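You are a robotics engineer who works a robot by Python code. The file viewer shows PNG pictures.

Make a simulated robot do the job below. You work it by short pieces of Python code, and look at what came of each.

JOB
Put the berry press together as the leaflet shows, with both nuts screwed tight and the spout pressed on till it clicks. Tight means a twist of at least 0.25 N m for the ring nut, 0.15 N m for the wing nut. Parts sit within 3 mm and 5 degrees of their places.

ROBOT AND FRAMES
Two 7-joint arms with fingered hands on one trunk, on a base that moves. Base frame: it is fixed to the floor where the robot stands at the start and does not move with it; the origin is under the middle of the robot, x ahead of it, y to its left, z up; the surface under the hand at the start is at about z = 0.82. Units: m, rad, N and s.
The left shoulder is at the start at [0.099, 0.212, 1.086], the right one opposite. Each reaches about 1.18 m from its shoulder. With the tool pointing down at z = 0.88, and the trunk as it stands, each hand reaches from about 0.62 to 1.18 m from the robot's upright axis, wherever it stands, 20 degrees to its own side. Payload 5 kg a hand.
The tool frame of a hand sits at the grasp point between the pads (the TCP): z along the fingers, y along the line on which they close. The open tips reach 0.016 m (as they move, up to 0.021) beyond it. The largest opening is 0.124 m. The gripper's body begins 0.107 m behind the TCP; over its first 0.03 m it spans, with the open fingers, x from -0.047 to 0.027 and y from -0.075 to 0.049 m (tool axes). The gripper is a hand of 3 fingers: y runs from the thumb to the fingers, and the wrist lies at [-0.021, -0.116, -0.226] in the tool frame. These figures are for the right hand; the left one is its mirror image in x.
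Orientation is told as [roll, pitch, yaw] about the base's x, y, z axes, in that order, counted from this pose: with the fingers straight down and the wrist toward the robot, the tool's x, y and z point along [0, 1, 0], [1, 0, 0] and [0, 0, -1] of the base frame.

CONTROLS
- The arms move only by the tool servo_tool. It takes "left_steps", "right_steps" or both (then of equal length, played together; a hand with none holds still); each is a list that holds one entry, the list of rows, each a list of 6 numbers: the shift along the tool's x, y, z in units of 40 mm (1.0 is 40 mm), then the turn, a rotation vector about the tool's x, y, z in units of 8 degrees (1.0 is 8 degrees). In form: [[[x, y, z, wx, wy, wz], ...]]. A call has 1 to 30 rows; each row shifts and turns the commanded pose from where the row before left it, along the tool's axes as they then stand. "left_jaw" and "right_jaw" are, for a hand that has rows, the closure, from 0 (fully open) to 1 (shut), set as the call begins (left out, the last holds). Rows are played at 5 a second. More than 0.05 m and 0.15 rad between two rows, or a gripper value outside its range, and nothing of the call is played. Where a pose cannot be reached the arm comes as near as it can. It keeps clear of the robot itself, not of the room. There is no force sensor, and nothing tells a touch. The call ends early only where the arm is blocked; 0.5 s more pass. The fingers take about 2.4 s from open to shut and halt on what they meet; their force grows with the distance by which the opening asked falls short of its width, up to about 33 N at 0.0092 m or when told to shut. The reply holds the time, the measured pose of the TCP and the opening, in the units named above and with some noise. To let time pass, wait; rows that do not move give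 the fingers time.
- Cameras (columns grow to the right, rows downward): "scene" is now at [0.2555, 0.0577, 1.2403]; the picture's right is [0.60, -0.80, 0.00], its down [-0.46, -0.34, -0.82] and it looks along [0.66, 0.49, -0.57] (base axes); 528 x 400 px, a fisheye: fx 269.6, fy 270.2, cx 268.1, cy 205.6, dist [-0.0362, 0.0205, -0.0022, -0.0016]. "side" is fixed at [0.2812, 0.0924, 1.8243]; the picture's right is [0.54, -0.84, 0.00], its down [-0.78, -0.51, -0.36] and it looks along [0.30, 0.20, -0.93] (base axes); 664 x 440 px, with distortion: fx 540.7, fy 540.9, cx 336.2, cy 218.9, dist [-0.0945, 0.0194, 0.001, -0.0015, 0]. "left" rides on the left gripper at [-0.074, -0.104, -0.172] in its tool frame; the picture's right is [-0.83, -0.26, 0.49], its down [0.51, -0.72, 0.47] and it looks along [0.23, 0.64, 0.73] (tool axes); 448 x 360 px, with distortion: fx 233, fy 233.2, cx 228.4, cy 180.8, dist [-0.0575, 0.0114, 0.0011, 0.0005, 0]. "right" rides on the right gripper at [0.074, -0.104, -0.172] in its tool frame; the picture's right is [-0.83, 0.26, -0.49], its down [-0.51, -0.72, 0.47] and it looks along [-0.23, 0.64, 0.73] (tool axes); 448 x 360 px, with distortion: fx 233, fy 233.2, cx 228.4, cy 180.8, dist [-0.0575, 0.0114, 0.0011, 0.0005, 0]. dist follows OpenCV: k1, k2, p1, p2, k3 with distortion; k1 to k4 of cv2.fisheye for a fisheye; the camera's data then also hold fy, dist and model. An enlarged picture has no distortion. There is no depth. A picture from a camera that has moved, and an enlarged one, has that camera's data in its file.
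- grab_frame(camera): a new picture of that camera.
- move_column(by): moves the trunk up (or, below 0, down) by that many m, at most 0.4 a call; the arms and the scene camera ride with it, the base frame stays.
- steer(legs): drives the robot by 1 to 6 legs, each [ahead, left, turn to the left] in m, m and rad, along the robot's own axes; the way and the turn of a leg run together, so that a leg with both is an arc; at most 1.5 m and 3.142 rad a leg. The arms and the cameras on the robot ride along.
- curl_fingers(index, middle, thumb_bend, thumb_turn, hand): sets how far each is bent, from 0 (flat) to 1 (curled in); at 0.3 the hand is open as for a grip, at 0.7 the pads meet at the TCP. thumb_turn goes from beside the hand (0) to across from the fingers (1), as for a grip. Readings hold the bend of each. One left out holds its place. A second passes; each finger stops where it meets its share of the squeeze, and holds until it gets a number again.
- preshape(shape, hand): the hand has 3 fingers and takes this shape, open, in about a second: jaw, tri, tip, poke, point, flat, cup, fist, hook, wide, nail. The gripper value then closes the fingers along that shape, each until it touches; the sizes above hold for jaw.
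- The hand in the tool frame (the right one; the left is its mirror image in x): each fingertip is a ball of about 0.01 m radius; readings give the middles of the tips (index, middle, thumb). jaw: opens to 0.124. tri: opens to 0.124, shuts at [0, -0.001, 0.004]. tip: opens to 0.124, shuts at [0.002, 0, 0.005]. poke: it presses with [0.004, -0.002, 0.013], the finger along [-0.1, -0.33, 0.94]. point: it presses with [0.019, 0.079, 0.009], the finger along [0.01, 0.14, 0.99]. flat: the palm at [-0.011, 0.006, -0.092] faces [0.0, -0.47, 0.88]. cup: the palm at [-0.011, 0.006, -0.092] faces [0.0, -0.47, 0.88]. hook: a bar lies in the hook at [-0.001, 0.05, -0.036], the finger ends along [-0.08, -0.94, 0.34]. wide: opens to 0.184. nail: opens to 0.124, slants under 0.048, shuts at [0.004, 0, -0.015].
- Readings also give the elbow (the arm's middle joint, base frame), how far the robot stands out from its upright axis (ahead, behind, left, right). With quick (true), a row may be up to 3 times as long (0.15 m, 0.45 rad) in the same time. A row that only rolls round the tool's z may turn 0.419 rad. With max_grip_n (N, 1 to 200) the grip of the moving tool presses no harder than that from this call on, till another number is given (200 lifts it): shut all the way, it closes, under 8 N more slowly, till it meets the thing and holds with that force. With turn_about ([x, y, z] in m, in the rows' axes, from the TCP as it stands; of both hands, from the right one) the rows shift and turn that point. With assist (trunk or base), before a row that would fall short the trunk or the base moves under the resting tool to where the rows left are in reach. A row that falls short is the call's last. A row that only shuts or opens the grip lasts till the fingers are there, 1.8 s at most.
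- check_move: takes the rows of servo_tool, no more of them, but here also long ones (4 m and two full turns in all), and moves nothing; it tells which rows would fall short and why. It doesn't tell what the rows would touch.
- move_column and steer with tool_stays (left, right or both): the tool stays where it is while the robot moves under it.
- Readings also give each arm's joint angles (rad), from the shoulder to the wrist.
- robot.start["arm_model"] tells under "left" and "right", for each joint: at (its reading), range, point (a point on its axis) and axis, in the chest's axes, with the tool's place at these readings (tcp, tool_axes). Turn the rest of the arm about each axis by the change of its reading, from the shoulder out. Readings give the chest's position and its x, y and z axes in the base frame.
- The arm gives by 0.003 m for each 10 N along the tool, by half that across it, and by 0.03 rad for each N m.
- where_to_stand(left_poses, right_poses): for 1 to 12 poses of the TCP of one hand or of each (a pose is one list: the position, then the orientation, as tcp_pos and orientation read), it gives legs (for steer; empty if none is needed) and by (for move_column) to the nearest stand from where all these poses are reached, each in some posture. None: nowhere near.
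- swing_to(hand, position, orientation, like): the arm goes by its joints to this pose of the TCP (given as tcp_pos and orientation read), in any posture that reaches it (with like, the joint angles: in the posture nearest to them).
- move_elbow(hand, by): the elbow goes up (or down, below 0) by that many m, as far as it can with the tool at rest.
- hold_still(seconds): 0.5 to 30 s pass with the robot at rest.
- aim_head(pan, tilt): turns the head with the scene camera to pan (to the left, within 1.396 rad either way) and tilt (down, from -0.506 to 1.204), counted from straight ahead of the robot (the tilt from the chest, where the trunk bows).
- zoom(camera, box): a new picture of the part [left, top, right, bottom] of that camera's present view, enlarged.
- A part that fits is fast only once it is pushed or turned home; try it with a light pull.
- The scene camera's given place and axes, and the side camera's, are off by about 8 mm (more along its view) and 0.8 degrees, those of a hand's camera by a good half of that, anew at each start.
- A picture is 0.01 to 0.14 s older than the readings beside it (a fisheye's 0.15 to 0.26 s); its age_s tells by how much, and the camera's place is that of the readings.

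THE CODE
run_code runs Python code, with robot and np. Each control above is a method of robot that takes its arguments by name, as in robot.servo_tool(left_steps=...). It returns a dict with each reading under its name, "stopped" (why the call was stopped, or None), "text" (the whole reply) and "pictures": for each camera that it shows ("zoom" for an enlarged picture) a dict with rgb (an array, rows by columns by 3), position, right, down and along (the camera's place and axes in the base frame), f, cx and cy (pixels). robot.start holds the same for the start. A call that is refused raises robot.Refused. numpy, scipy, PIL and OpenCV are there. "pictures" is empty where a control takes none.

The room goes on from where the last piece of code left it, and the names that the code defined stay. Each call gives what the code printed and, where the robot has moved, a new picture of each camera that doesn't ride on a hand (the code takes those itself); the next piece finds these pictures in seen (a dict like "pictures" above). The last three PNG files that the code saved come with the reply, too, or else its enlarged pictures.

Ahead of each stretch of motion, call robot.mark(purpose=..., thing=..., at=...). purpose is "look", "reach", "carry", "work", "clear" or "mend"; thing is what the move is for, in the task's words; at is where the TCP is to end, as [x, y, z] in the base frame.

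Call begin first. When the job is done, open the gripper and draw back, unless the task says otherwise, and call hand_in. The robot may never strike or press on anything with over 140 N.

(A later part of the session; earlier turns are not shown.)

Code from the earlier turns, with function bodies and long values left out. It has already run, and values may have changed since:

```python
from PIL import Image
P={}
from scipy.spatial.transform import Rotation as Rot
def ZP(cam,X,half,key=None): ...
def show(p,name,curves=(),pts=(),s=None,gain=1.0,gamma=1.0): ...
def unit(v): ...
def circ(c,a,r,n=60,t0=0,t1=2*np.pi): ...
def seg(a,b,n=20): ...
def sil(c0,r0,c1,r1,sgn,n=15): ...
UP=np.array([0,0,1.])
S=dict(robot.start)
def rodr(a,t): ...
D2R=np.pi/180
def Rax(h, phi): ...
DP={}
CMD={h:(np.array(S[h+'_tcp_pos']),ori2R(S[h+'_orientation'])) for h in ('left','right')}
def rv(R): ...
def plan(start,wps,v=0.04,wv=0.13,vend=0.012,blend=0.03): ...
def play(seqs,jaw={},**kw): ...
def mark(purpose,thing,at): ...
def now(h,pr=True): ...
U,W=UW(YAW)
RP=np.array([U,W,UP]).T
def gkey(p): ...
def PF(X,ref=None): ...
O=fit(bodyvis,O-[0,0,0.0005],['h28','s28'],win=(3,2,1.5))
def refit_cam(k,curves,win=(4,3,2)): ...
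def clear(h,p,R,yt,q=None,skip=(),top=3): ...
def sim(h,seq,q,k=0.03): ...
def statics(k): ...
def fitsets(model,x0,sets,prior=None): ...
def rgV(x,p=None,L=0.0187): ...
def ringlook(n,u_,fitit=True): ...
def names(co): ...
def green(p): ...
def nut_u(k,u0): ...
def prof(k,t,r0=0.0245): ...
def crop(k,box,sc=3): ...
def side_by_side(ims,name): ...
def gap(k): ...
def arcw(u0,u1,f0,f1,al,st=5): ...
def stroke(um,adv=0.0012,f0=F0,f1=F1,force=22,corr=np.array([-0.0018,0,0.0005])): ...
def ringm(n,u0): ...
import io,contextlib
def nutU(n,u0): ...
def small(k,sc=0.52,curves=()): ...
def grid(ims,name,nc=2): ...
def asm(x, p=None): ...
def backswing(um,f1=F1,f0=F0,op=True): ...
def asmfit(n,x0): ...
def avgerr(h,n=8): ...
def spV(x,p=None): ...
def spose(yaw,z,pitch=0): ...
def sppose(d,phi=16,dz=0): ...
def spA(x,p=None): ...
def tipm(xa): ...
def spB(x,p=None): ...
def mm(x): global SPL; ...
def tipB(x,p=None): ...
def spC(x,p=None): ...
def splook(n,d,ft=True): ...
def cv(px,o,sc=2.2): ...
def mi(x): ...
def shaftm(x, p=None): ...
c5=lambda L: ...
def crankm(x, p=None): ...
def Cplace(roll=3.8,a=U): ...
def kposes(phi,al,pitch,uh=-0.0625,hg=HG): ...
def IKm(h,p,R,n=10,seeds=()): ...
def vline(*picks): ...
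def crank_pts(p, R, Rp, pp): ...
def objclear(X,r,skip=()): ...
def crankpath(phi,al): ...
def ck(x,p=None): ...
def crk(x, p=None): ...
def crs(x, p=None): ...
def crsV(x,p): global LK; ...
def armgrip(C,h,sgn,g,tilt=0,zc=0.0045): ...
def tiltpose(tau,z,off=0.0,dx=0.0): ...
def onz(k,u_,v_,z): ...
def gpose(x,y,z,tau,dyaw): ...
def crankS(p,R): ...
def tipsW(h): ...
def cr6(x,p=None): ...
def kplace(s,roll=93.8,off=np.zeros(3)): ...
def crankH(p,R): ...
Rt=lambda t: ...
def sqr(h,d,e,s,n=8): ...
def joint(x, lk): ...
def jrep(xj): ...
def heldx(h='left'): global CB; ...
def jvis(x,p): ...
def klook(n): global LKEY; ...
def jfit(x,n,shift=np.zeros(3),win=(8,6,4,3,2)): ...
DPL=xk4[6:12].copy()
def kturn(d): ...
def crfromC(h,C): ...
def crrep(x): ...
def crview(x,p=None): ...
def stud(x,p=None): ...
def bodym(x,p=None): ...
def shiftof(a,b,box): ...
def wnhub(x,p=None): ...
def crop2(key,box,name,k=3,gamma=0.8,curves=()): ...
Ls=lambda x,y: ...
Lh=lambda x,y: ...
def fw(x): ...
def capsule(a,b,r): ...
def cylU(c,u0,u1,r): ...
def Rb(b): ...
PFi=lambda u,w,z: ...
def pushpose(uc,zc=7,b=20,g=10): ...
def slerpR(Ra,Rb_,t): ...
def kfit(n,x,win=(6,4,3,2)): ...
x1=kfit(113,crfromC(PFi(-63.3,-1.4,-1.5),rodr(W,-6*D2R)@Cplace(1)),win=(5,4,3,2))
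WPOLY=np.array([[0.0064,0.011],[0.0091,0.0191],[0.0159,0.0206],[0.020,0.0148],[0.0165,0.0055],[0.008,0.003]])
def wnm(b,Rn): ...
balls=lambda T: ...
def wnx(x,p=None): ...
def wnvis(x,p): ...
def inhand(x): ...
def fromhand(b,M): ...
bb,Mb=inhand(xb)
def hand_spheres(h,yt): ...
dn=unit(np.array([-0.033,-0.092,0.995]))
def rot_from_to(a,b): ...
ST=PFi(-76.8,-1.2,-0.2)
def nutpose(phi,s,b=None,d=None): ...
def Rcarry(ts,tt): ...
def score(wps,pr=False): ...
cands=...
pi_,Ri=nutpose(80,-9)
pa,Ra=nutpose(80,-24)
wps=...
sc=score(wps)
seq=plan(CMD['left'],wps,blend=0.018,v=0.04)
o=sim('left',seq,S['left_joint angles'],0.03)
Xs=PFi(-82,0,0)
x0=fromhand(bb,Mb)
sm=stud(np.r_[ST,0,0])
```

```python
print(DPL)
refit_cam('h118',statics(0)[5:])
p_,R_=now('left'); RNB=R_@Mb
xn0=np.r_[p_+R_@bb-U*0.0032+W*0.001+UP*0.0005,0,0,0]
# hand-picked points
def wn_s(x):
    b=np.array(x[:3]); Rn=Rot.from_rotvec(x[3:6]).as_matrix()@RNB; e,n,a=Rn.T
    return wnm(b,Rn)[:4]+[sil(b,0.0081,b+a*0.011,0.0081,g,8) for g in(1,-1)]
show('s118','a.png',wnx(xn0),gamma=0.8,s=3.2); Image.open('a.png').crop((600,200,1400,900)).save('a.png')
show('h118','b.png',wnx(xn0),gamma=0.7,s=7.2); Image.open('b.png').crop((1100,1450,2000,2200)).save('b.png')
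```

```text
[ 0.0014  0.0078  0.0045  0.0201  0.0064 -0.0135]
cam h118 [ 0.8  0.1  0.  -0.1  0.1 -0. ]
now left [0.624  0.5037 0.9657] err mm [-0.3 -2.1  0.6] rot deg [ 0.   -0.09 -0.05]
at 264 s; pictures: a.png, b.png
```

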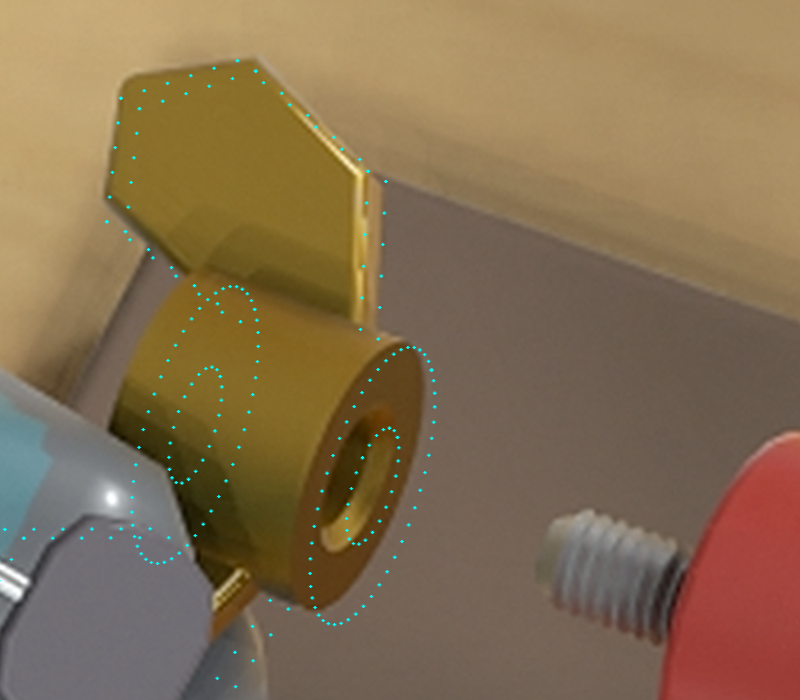

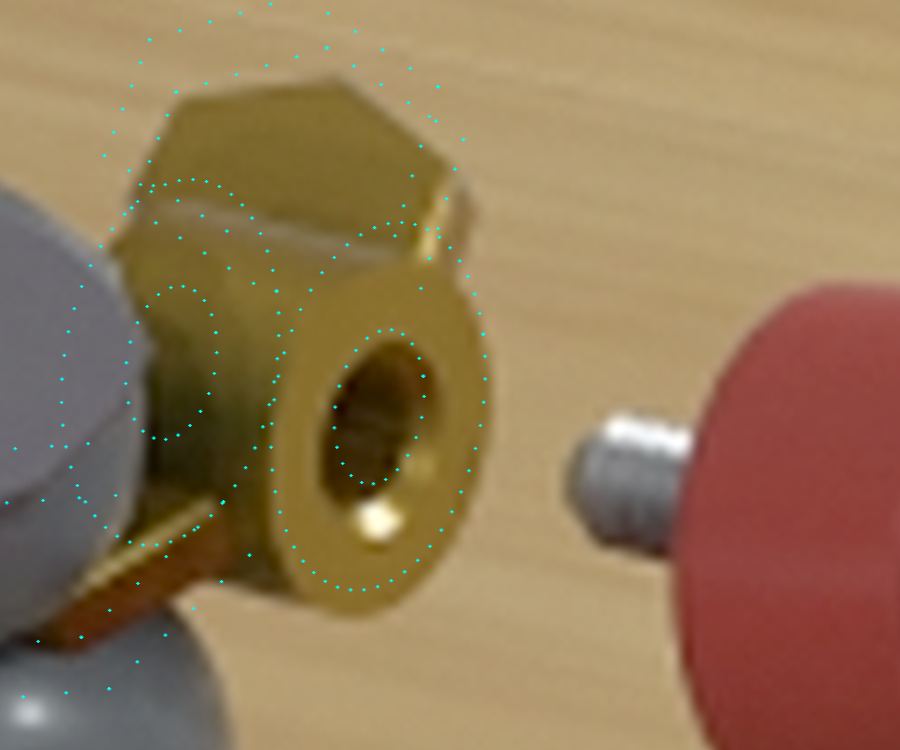

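```python
A_=lambda L:[((x+600)/2,(y+200)/2) for x,y in L]; B_=lambda L:[((x+1100)/4,(y+1450)/4) for x,y in L]
def J(x,lk):
    # x[:6] nut, x[6:12] left cam, x[12:15] stud tip, x[15:17] stud dir, x[17:20] crank hub centre, x[20:22] its tilt, x[22] nut r, x[23] nut h
    if lk: DP[gkey(P[lk])]=np.array(x[6:12])
    b=np.array(x[:3]); Rn=Rot.from_rotvec(x[3:6]).as_matrix()@RNB; e,n,a=Rn.T; r=x[22]; h=x[23]
    cs=[circ(b,a,r,60),circ(b,a,0.0043,30),circ(b+a*h,a,r,60),circ(b+a*h,a,0.0037,30)]+[sil(b+a*0.001,r,b+a*(h-0.001),r,g,8) for g in(1,-1)] #0-5
    for s in(1,-1): cs.append(np.concatenate([seg(b-e*p[0]+a*p[1]+n*s*0.0015,b-e*q[0]+a*q[1]+n*s*0.0015,6) for p,q in zip(WPOLY[:-1],WPOLY[1:])])) #6,7
    t=np.array(x[12:15]); ax=unit(U+W*x[15]+UP*x[16])
    cs+=[sil(t+ax*0.001,0.003,t+ax*0.012,0.003,g,10) for g in(1,-1)]+[circ(t,ax,0.0021,20)]  #8,9,10
    k=np.array(x[17:20]); ak=unit(U+W*x[20]+UP*x[21]); cs+=[circ(k,ak,0.012,70),circ(k+ak*0.0118,ak,0.012,70)] #11,12
    cs+=[circ(t+ax*x[24],ax,0.0111,60),circ(t+ax*x[25],ax,0.0235,90)] #13 boss, 14 barrel
    return cs
sets=[('s118',0,A_([(410,340),(425,380),(415,450),(385,530),(345,590),(315,610),(297,585),(300,500),(335,410),(375,355)])),
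('s118',1,A_([(383,408),(393,440),(372,505),(335,553),(322,520),(345,445)])),('s118',2,A_([(190,272),(150,315),(112,410)])),('s118',[4,5],A_([(250,290),(350,322),(270,593)])),
('s118',[8,9],A_([(600,512),(650,530),(570,612),(640,638)])),('s118',10,A_([(537,570),(545,530)])),
('s118',11,[(697,317),(660,350),(635,410),(630,470),(643,520)]),('s118',12,[(790,340),(745,400),(720,480),(730,540)]),('s118',13,[(830,351),(785,405),(757,480),(760,545)]),('s118',14,[(940,290),(870,385),(825,520),(810,660)]),
('h118',0,B_([(410,257),(470,300),(492,400),(470,520),(410,600),(350,618),(295,580),(270,470),(290,360),(340,285)])),('h118',1,B_([(400,340),(440,400),(425,490),(370,535),(322,470),(340,380)])),
('h118',2,B_([(170,200),(115,250)])),('h118',[8,9],B_([(630,412),(690,428),(620,548),(670,557)])),('h118',10,B_([(567,485)])),
('h118',11,B_([(820,283),(740,330),(690,430),(672,560),(700,720)])),('h118',13,[(550,447),(525,485),(519,530),(530,565)]),('h118',14,[(625,388),(575,430),(547,510),(548,590),(565,635)]),
('l118',2,[(440,283),(380,298),(337,345),(330,400),(350,455),(395,474),(450,455),(490,405)]),('l118',3,[(415,333),(370,380),(405,420),(455,375)]),('l118',0,[(575,430),(555,490),(510,528),(470,534)]),
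('l118',10,[(555,490),(535,520),(555,538),(578,508)]),('l118',[8,9],[(610,513),(645,545),(570,575),(600,598)]),('l118',11,[(650,440),(720,470),(745,540),(715,625),(650,685),(580,697),(515,655),(500,600)]),
('l118',12,[(810,600),(785,680),(730,738),(670,760)]),('l118',13,[(833,620),(810,700),(755,755),(700,772)]),('l118',14,[(800,441),(920,475),(995,570),(1012,680),(985,780),(540,760),(570,830)]),
('s118',[6,7],A_([(113,135),(190,67),(317,115)])),('h118',[6,7],B_([(150,160),(260,88),(400,128)])),('l118',[6,7],[(510,282),(590,264),(633,310),(595,374)])]
xJ0=np.r_[xn0,DPL,ST,0,0,PFi(-63.3,-1.4,-1.4),0.008,0.115,0.0081,0.011,0.0272,0.037]
PRI=np.r_[[.004]*3,[.1]*3,[.004]*3,[.015]*3,[.003]*3,[.01]*2,[.003]*3,[.03]*2,.0003,.0005,.001,.002]
with contextlib.redirect_stdout(io.StringIO()) as f_: xJ=fitsets(lambda x:J(x,'l118'),xJ0,sets,prior=PRI)
print(f_.getvalue()[-1100:])
def Jrep(x):
    Rn=Rot.from_rotvec(x[3:6]).as_matrix()@RNB; ax=unit(U+W*x[15]+UP*x[16])
    print('nut face',PF(x[:3]),'axis deg (W,UP)',np.round(np.arcsin((-Rn[:,2]@RP)[1:])/D2R,1),'wing angle',round(np.arctan2(-Rn[:,0]@UP,-Rn[:,0]@W)/D2R,1),'| stud tip',PF(x[12:15]),'dir',np.round(x[15:17]/D2R,1),'| hub',PF(x[17:20]),np.round(x[20:22]/D2R,1),'| dims',np.round(x[22:]*1000,1))
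    print('nut face - stud tip',PF(x[:3],x[12:15])); return Rn
Jrep(xJ); cs=J(xJ,'l118')
show('s118','a.png',cs,gamma=0.8); show('h118','b.png',cs,gamma=0.8); show('l118','c.png',cs,gamma=0.8)
```

```text
0.9671  0.003   0.0117  0.6486  0.4669
  0.9658 -0.0023  0.1313  0.0079  0.0123  0.0277  0.0399] res [ -2.   -0.4   0.9   1.8   2.3  -0.4  -0.6  -2.   -1.   -0.4   2.1   0.9   1.9  -2.5  -1.9  -0.3  -0.5  -1.    0.2  -2.9  -0.2  -0.4   0.4   0.8  -1.   -0.1
  -2.6  -1.   -0.7  -0.2   0.2  -2.3   0.2   3.   -2.8   2.    0.5   6.7  -0.7   2.6   2.8  -0.9   0.7  -1.5   2.7  -1.6  -3.4  -3.4  -3.8  -2.5  -0.3   1.7
   2.1   1.    0.4  -1.7  -2.9  -2.7  -0.3   2.4   1.3  -2.1   4.4  -0.1   0.8  -0.8  -1.2  -1.6   0.1   1.6   0.8  -0.3  -1.1   2.5   2.5   2.2   1.9  -3.2
  -0.2  -0.5  -2.9  -3.3  -0.9   1.7   1.5  -6.6  -3.6   0.7   1.2  -1.4  -0.5   1.1  -0.9   1.2  -2.2   0.9   1.6  -1.4  -4.8  -0.2   4.4   1.1  -0.5   2.3
   0.6   0.6  -0.    1.   -0.8   0.5  -1.    1.1   1.6  -0.    0.4   2.7   0.6  -2.2  -9.9  -8.7 -10.1 -11.3  -0.5  -2.6  -0.8   1.6   5.1  -2.8   5.    0.3
   2.7   0.5  -2.4   0.6   2.3   4.2  -7.5   6.2  -3.4   0.3   0.5  -0.7   0.1  -0.3  -0.3   0.2  -3.8  -1.2  -2.1  -1.1  -0.2   0.3  -0.   -0.1   0.3   1.2
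   0.2   0.1  -0.2  -0.3   0.5  -0.6   2.6   0.5   1.4]

nut face [-88.9   0.8  -1.9] axis deg (W,UP) [-1.2 -0.1] wing angle 25.8 | stud tip [-76.5  -0.3  -0.6] dir [0.2 0.7] | hub [-63.6  -0.7  -1.9] [-0.1  7.5] | dims [ 7.9 12.3 27.7 39.9]
nut face - stud tip [-12.3   1.1  -1.3]
at 264 s; pictures: a.png, b.png, c.png
```

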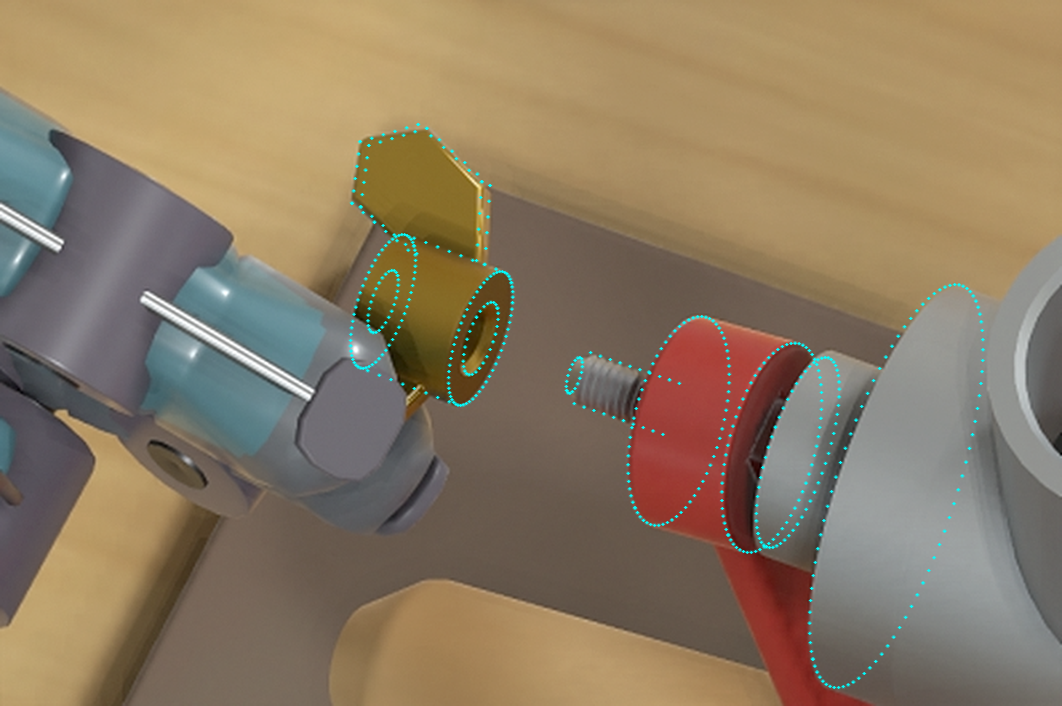

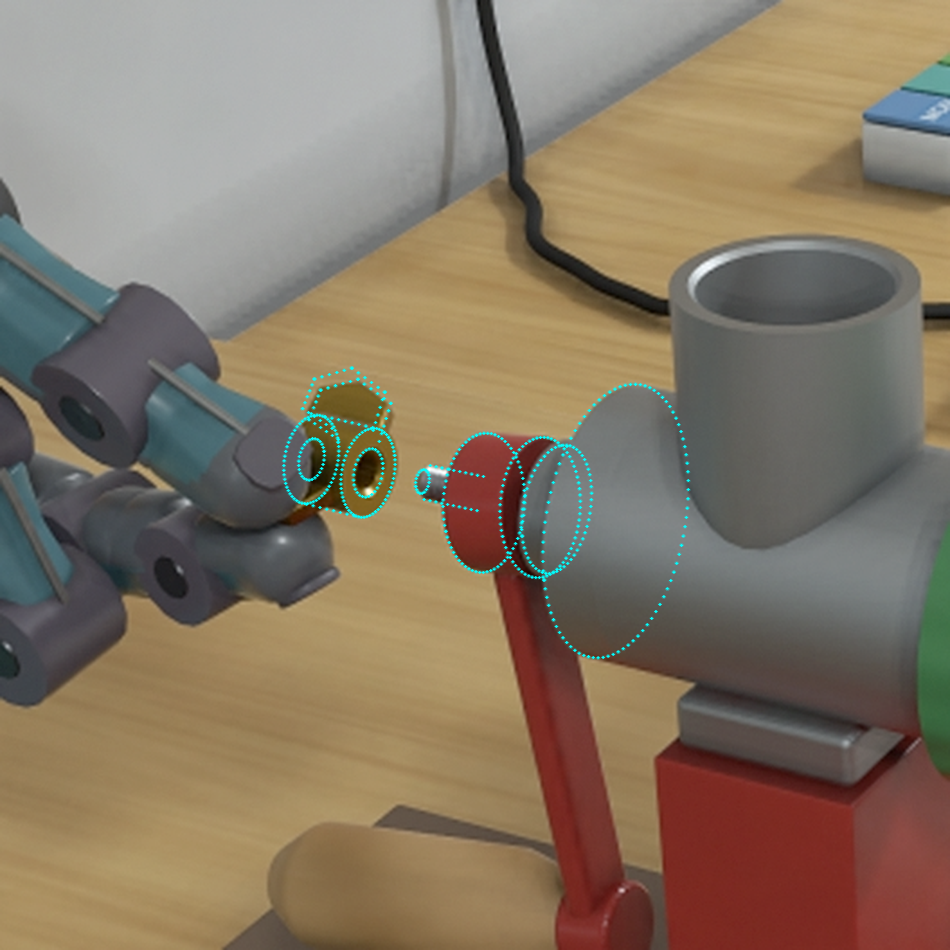

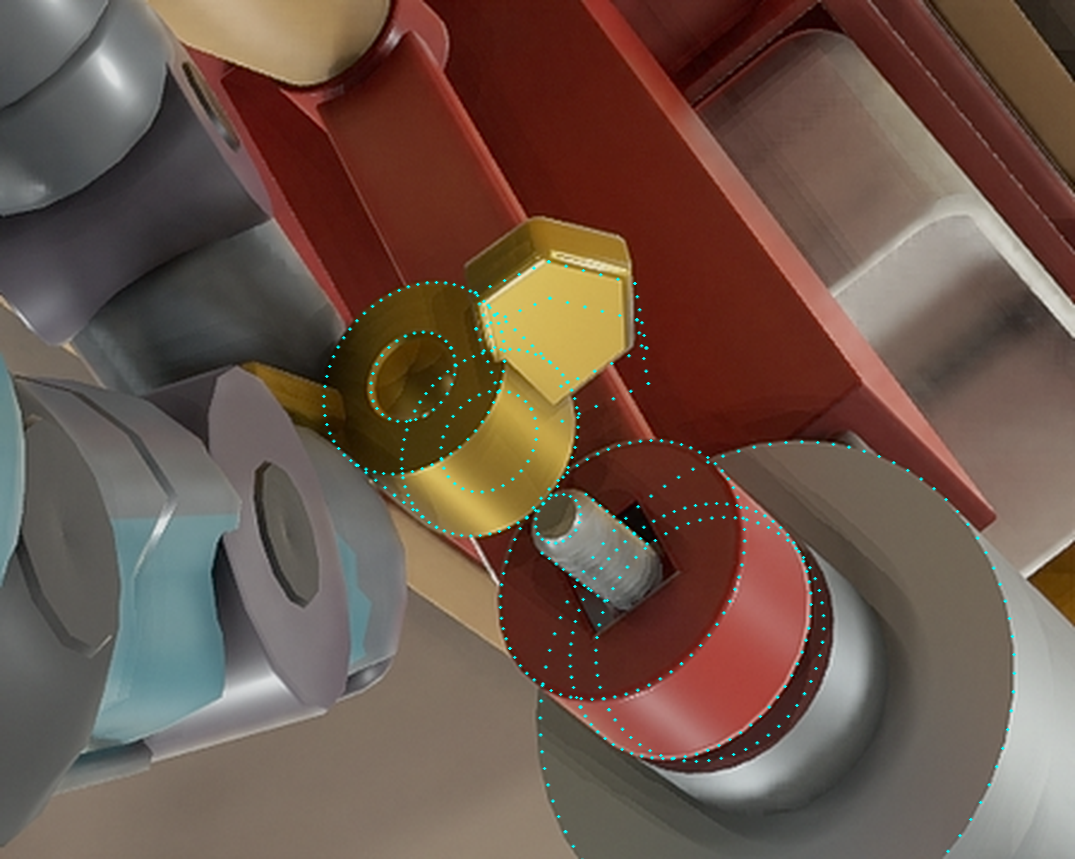

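```python
WPOLY=np.array([[0.0064,0.012],[0.0091,0.0199],[0.0159,0.0214],[0.020,0.0155],[0.0158,0.0062],[0.008,0.003]])
sets2=[s for s in sets if not(s[0]=='l118' and s[1]==13)]
x1_=xJ.copy(); x1_[3:6]=rv(rodr(U,-10*D2R)@Rot.from_rotvec(xJ[3:6]).as_matrix()); x1_[23]=0.012; x1_[22]=0.008; x1_[15:17]=0
with contextlib.redirect_stdout(io.StringIO()) as f_: xJ=fitsets(lambda x:J(x,'l118'),x1_,sets2,prior=PRI)
print(f_.getvalue()[-900:]); Rn=Jrep(xJ); cs=J(xJ,'l118')
show('s118','a.png',cs,gamma=0.8); show('h118','b.png',cs,gamma=0.8); show('l118','c.png',cs,gamma=0.8)
pC,RC=CMD['left']; print('in commanded tool frame',np.round(RC.T@(xJ[:3]-pC)*1000,1),np.round(RC.T@-Rn[:,2],3))
p_,R_=now('left'); print('in actual tool frame',np.round(R_.T@(xJ[:3]-p_)*1000,1),np.round(R_.T@-Rn[:,2],3))
```

```text
7  0.0162  0.6487  0.4668
  0.966  -0.0107  0.136   0.0079  0.0124  0.0273  0.04  ] res [-1.5  0.5  1.1  1.3  1.1 -1.3 -0.3 -1.9 -1.5 -1.   2.5  1.3  1.6 -3.1 -1.7 -0.5  0.4 -0.7  0.5 -4.9 -1.3 -1.4  0.5  0.8 -0.9 -0.1 -1.2  0.4 -0.8  0.1  0.4
 -2.1  1.1  3.1 -2.9  1.7  0.6  6.9 -3.5 -0.1  1.7  0.1  1.4 -0.8  3.7 -1.5 -2.8 -2.8 -3.5 -2.6 -0.4  1.9  2.2  0.8  0.  -1.6 -2.4 -2.5 -0.3  2.4  1.1 -1.2
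  4.5 -0.4  0.5 -1.2 -1.5 -0.7 -0.8  1.2  0.7 -0.2 -0.4  1.4  0.9  0.8  1.1 -3.2 -0.  -0.1 -2.1 -2.4 -1.1  1.1  0.9 -6.5 -2.8  0.8  0.3 -2.8 -0.8  1.3 -0.7
  0.2 -1.2  2.   2.8 -0.2 -3.   0.7  2.3  0.3  0.3  3.9  1.7  1.9 -0.7  0.5 -0.8  0.6 -1.2  0.7  1.3 -0.2 -0.4  2.1  0.1 -2.6  1.7 -1.6 -1.7 -0.7  2.  -3.5
  3.2 -3.1  0.2 -1.8  1.9  0.1 -0.6  1.1 -0.  -0.4  1.5  0.   0.  -0.   0.1  0.3 -0.1  0.1 -0.5 -0.1 -0.5 -0.   0.2  0.  -0.  -0.   0.1  1.6  0.  -0.   0.1
 -0.3  0.2 -0.3  0.7 -0.4  0. ]

nut face [-88.9   0.9  -2. ] axis deg (W,UP) [-2.  -0.6] wing angle 14.5 | stud tip [-76.4  -0.2  -0.7] dir [0.  0.9] | hub [-63.4  -0.7  -1.7] [-0.6  7.8] | dims [ 7.9 12.4 27.3 40. ]
nut face - stud tip [-12.5   1.1  -1.3]
in commanded tool frame [-18.5   1.   16.9] [ 0.004 -0.087  0.996]
now left [0.624  0.5037 0.9657] err mm [-0.3 -2.1  0.6] rot deg [ 0.   -0.09 -0.05]
in actual tool frame [-19.1   1.9  15. ] [ 0.003 -0.087  0.996]
at 264 s; pictures: a.png, b.png, c.png
```

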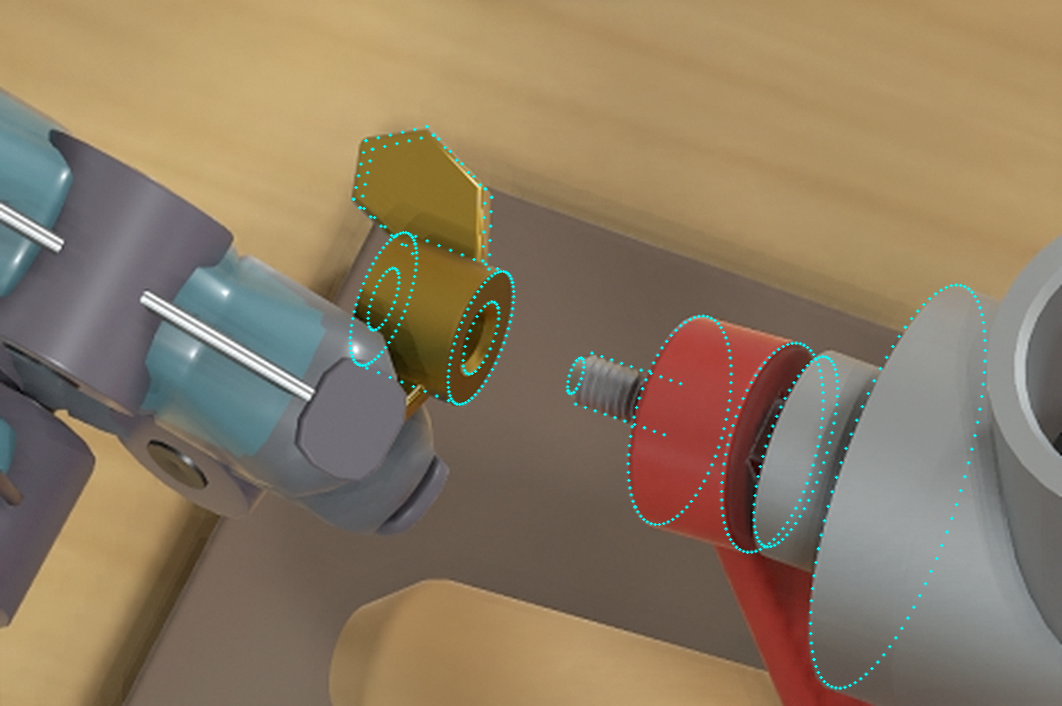

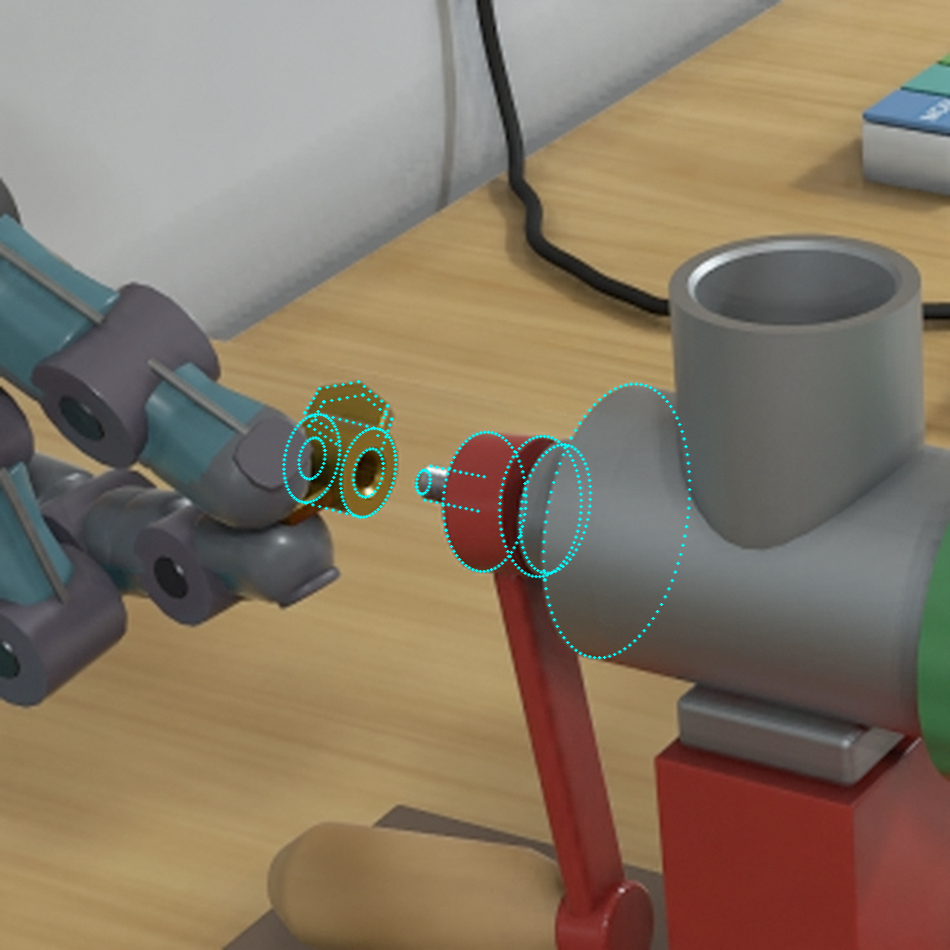

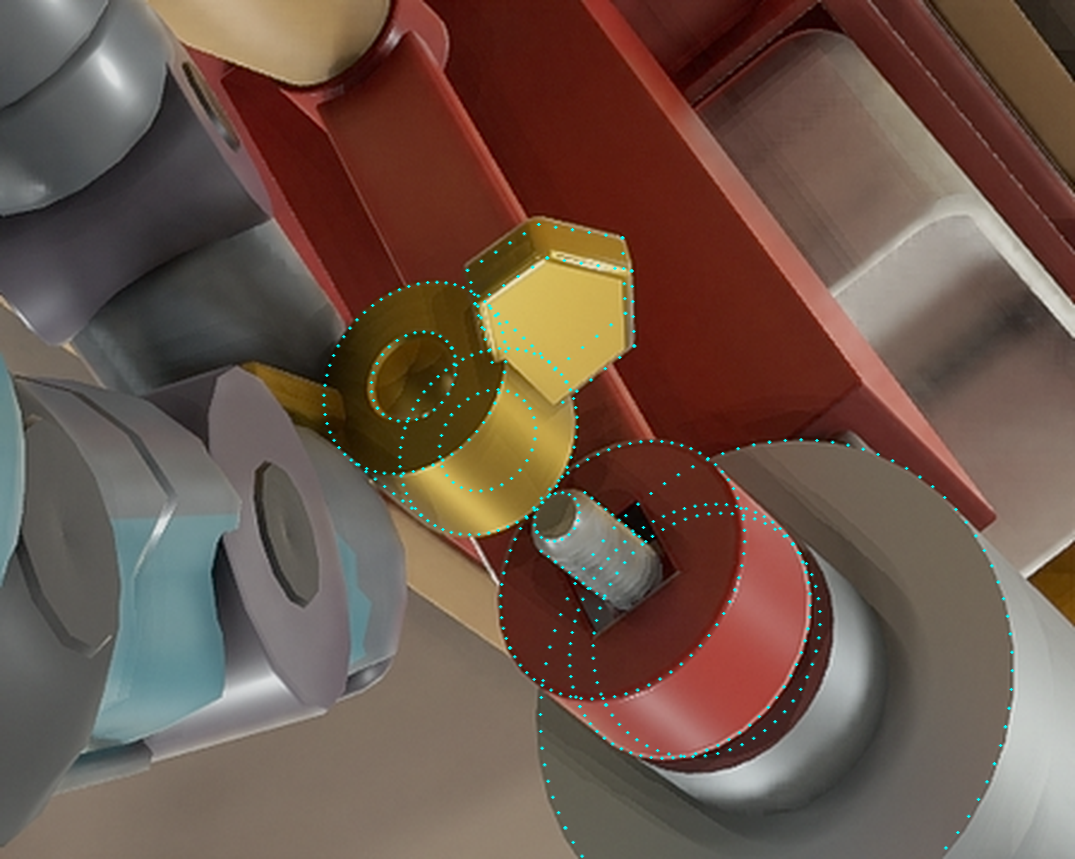

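```python
bt=np.array([-0.017,-0.0016,0.020]); dn=unit(RC.T@-Rn[:,2]+np.array([-0.005,0,0]))
DEL=xJ[:3]-(pC+RC@bt); print('world offset',np.round(DEL@RP*1000,1))
ST=xJ[12:15].copy(); SAX=unit(U+UP*0.008-W*0.003)
def nutpose(phi,s,dl=np.zeros(3)):
    R=rot_from_to(U,SAX)@Rax('left',phi)@rot_from_to(dn,np.array([0,0,1.])); return ST+SAX*s/1000-R@bt-DEL+dl,R
seq=[nutpose(80,s) for s in (-9,-5.5,-3,-1,1,2.5,4,4,4,4)]
mark('carry','wing nut',nutpose(80,11)[0])
r=play({'left':seq},{}); avgerr('left',1); print(S['left_fingertips'])
def nlook(n,s,phi=80):
    ZP('side',Xs+U*0.008,0.04,'s%d'%n); ZP('scene',Xs+U*0.02,0.065,'h%d'%n); ZP('left',Xs+U*0.008,0.035,'l%d'%n)
    with contextlib.redirect_stdout(io.StringIO()): refit_cam('h%d'%n,statics(0)[5:])
    x=xJ.copy(); x[:3]=ST+SAX*s/1000; x[3:6]=rv(rodr(SAX,(80-phi)*D2R)@rot_from_to(-Rn[:,2],SAX)@Rn@RNB.T); cs=J(x,'l%d'%n)
    for k,f in(('s%d'%n,'a.png'),('h%d'%n,'b.png'),('l%d'%n,'c.png')): show(k,f,[cs[i] for i in(0,2,6,7,11,14)],gamma=0.8)
    return x
x=nlook(119,4)
```

```text
world offset [-3.2  2.  -1.9]
left t 265.7 tcp [0.6265 0.4884 0.967 ] err mm [ 0.6 -0.4  1. ] rot deg [ 0.08 -0.16 -0.16] w 0.0001 q [-0.051, 1.464, 0.787, 1.724, 2.297, -1.339, 1.702] elbow [0.1058, 0.6904, 1.05] chest [0.0839, 0.0005, 1.0957] [-0.0034, -0.0049, 0.0] stopped None
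err in press frame mm/deg [ 0.76 -0.57  1.49  0.01  0.02 -0.17] sd [0. 0. 0. 0. 0. 0.]
[[-0.0043, 0.0089, 0.0047], [0.014, -0.0034, -0.0709], [-0.0012, -0.0092, 0.0027]]
at 266 s; pictures: scene, side, a.png, b.png, c.png
```

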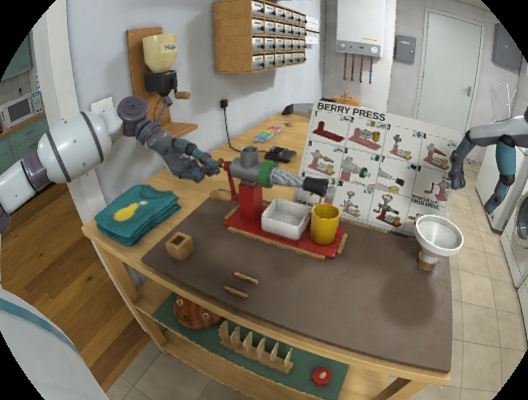

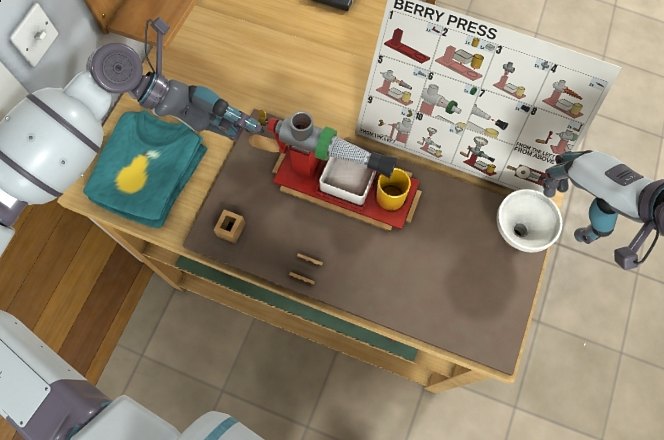

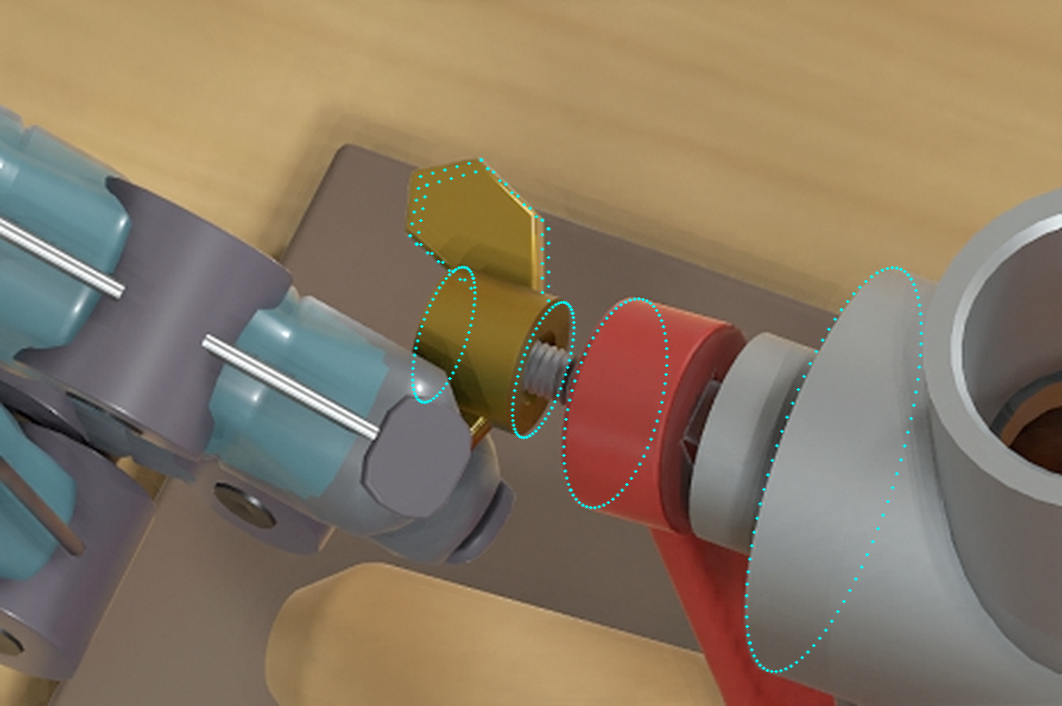

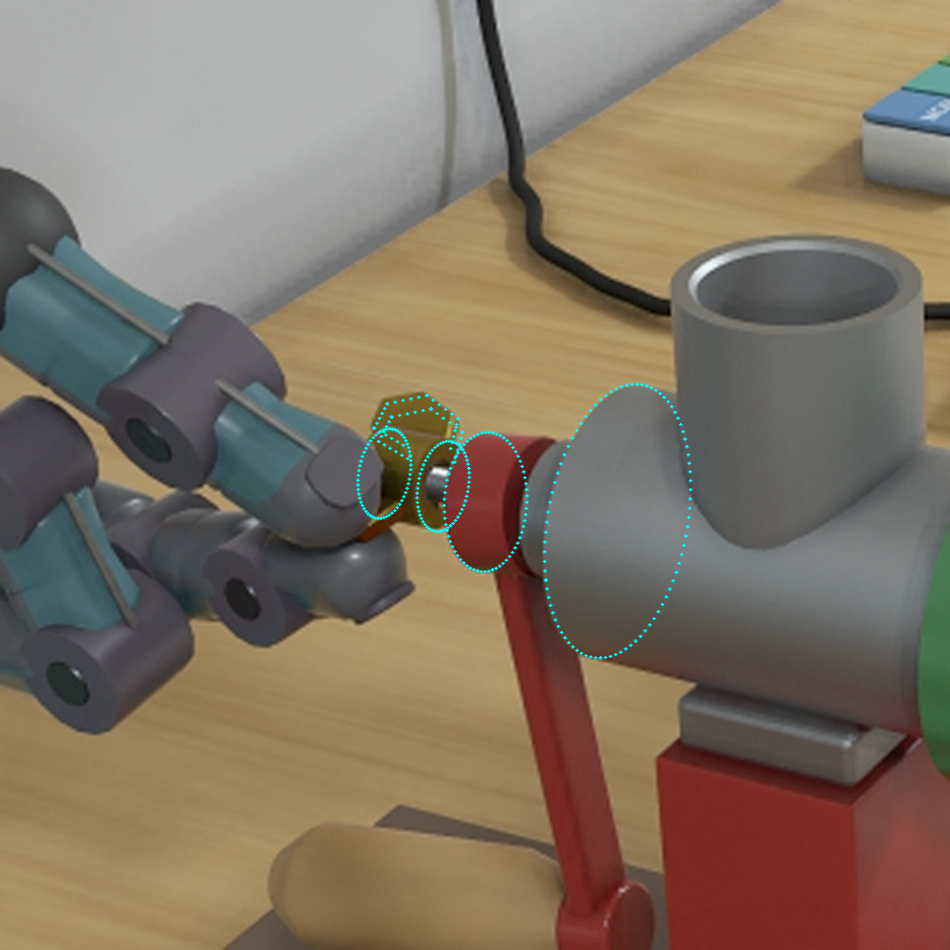

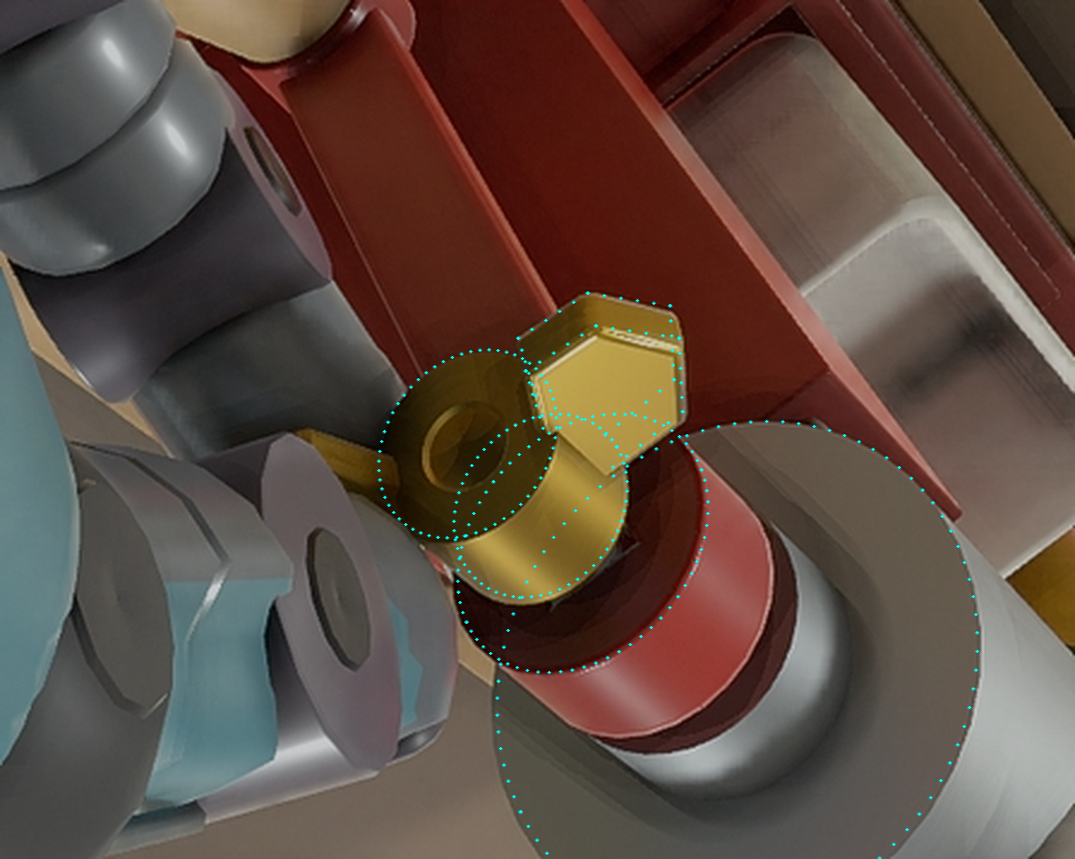

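```python
dl=-UP*0.0007
seq=[nutpose(80,s,dl) for s in (5.3,6.6,7.8,9,9,9)]
r=play({'left':seq},{}); avgerr('left',1); print(S['left_fingertips'])
x=nlook(120,9)
```

```text
left t 267.0 tcp [0.628  0.4825 0.9663] err mm [ 1.2 -1.4  0.9] rot deg [-0.07  0.08 -0.27] w 0.0001 q [-0.051, 1.468, 0.784, 1.733, 2.297, -1.326, 1.709] elbow [0.1044, 0.6901, 1.0487] chest [0.0838, 0.0005, 1.0957] [-0.0034, -0.0049, 0.0] stopped None
err in press frame mm/deg [ 2.82 -0.28  1.14 -0.02 -0.08 -0.27] sd [0. 0. 0. 0. 0. 0.]
[[-0.0043, 0.0089, 0.0047], [0.014, -0.0034, -0.0709], [-0.0012, -0.0092, 0.0027]]
at 267 s; pictures: scene, side, a.png, b.png, c.png
```

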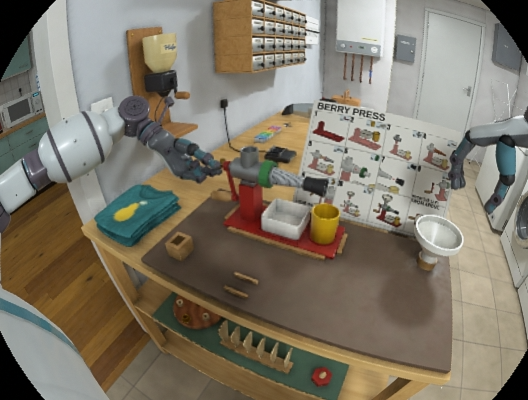

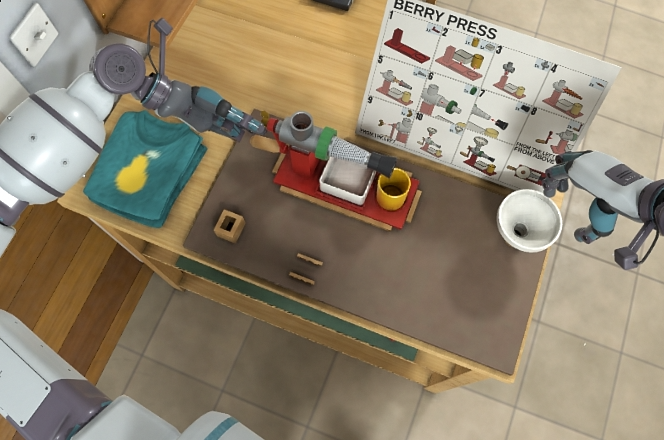

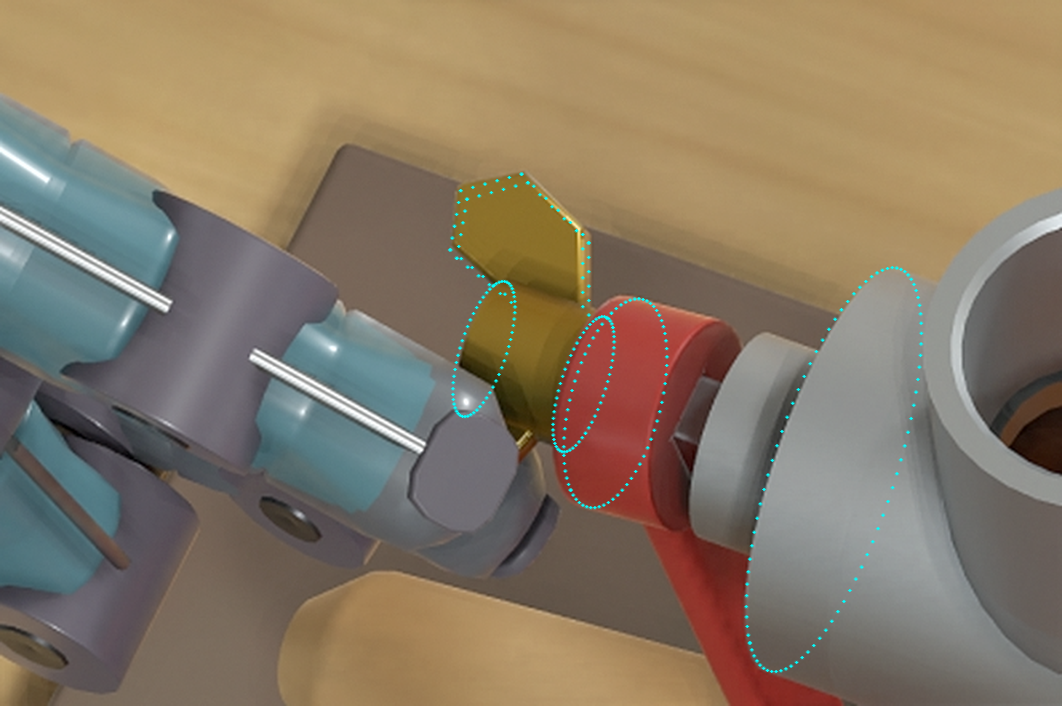

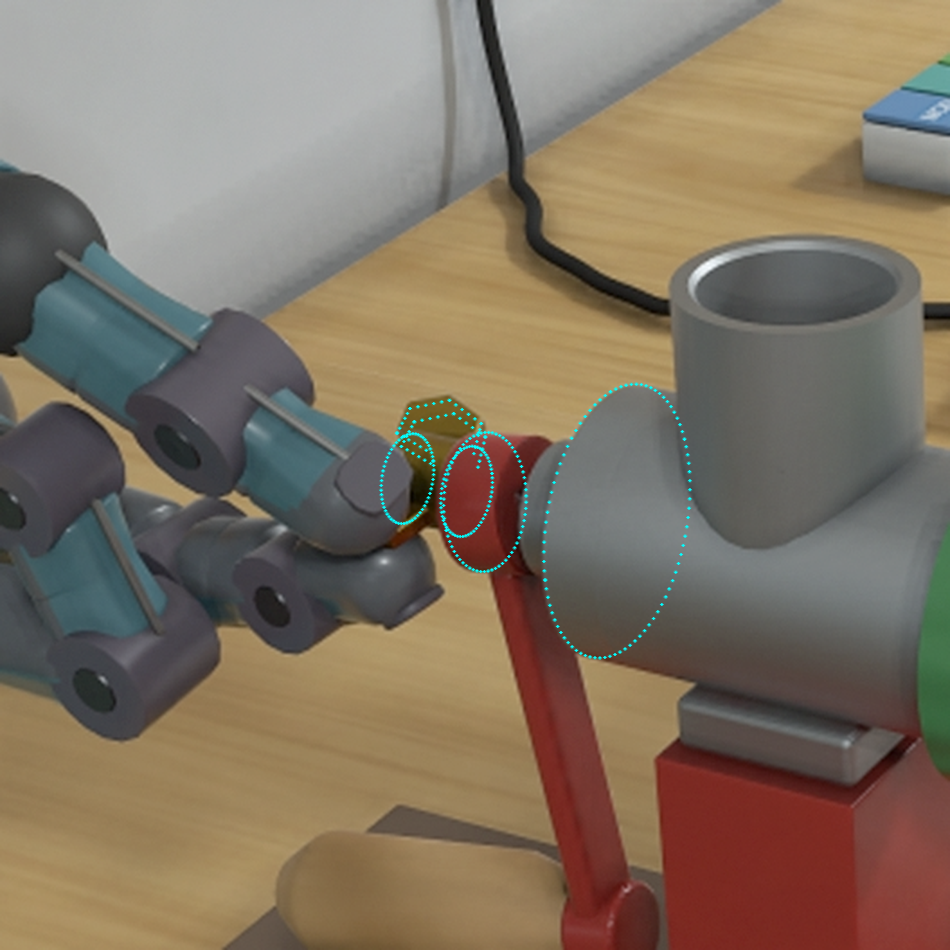

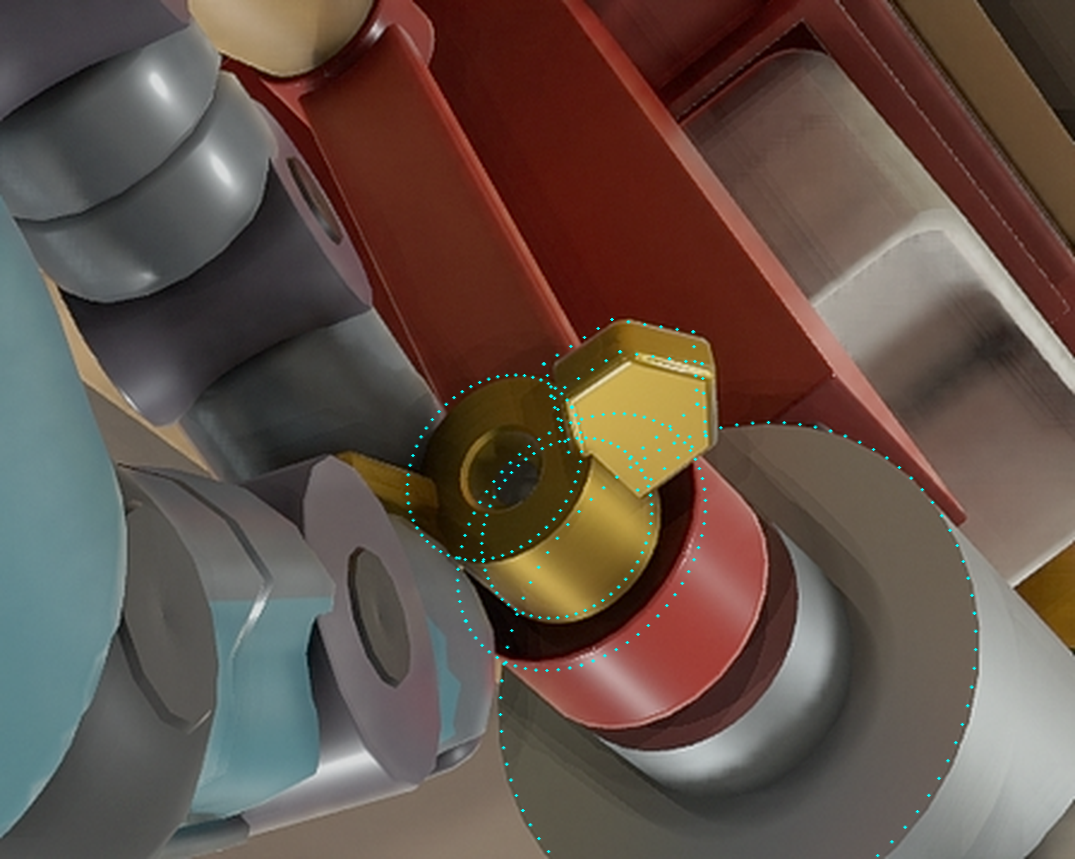

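```python
print('barrel',shiftof('s119','s120',(770,270,930,480)),'boss',shiftof('s119','s120',(735,330,800,400)),'auger in neck',shiftof('s119','s120',(1005,400,1058,470)))
a=crop2('s119',(480,260,860,580),'a.png',k=2); b=crop2('s120',(480,260,860,580),'a.png',k=2)
im=Image.new('RGB',(a.width*2,a.height)); im.paste(a,(0,0)); im.paste(b,(a.width,0)); im.save('a.png')
x1=kfit(121,x1); 
ZP('side',O+UP*0.01,0.03,'s121n'); show('s121n','c.png',gamma=0.7); im.save('a.png')
```

```text
barrel [0.03 0.1 ] boss [-0.15  0.15] auger in neck [ 0.   -0.03]
fit [ 0.6483  0.4681  0.9659 -0.4103  1.5839 -0.1026] med res 0.46 n 448
hub outer [-64.8  -0.8  -1.8] axis in PF [0.99  0.003 0.143] tilt pitch/yaw deg 8.2 0.2 arm angle to far deg 0.8
at 267 s; pictures: b.png, c.png, a.png
```

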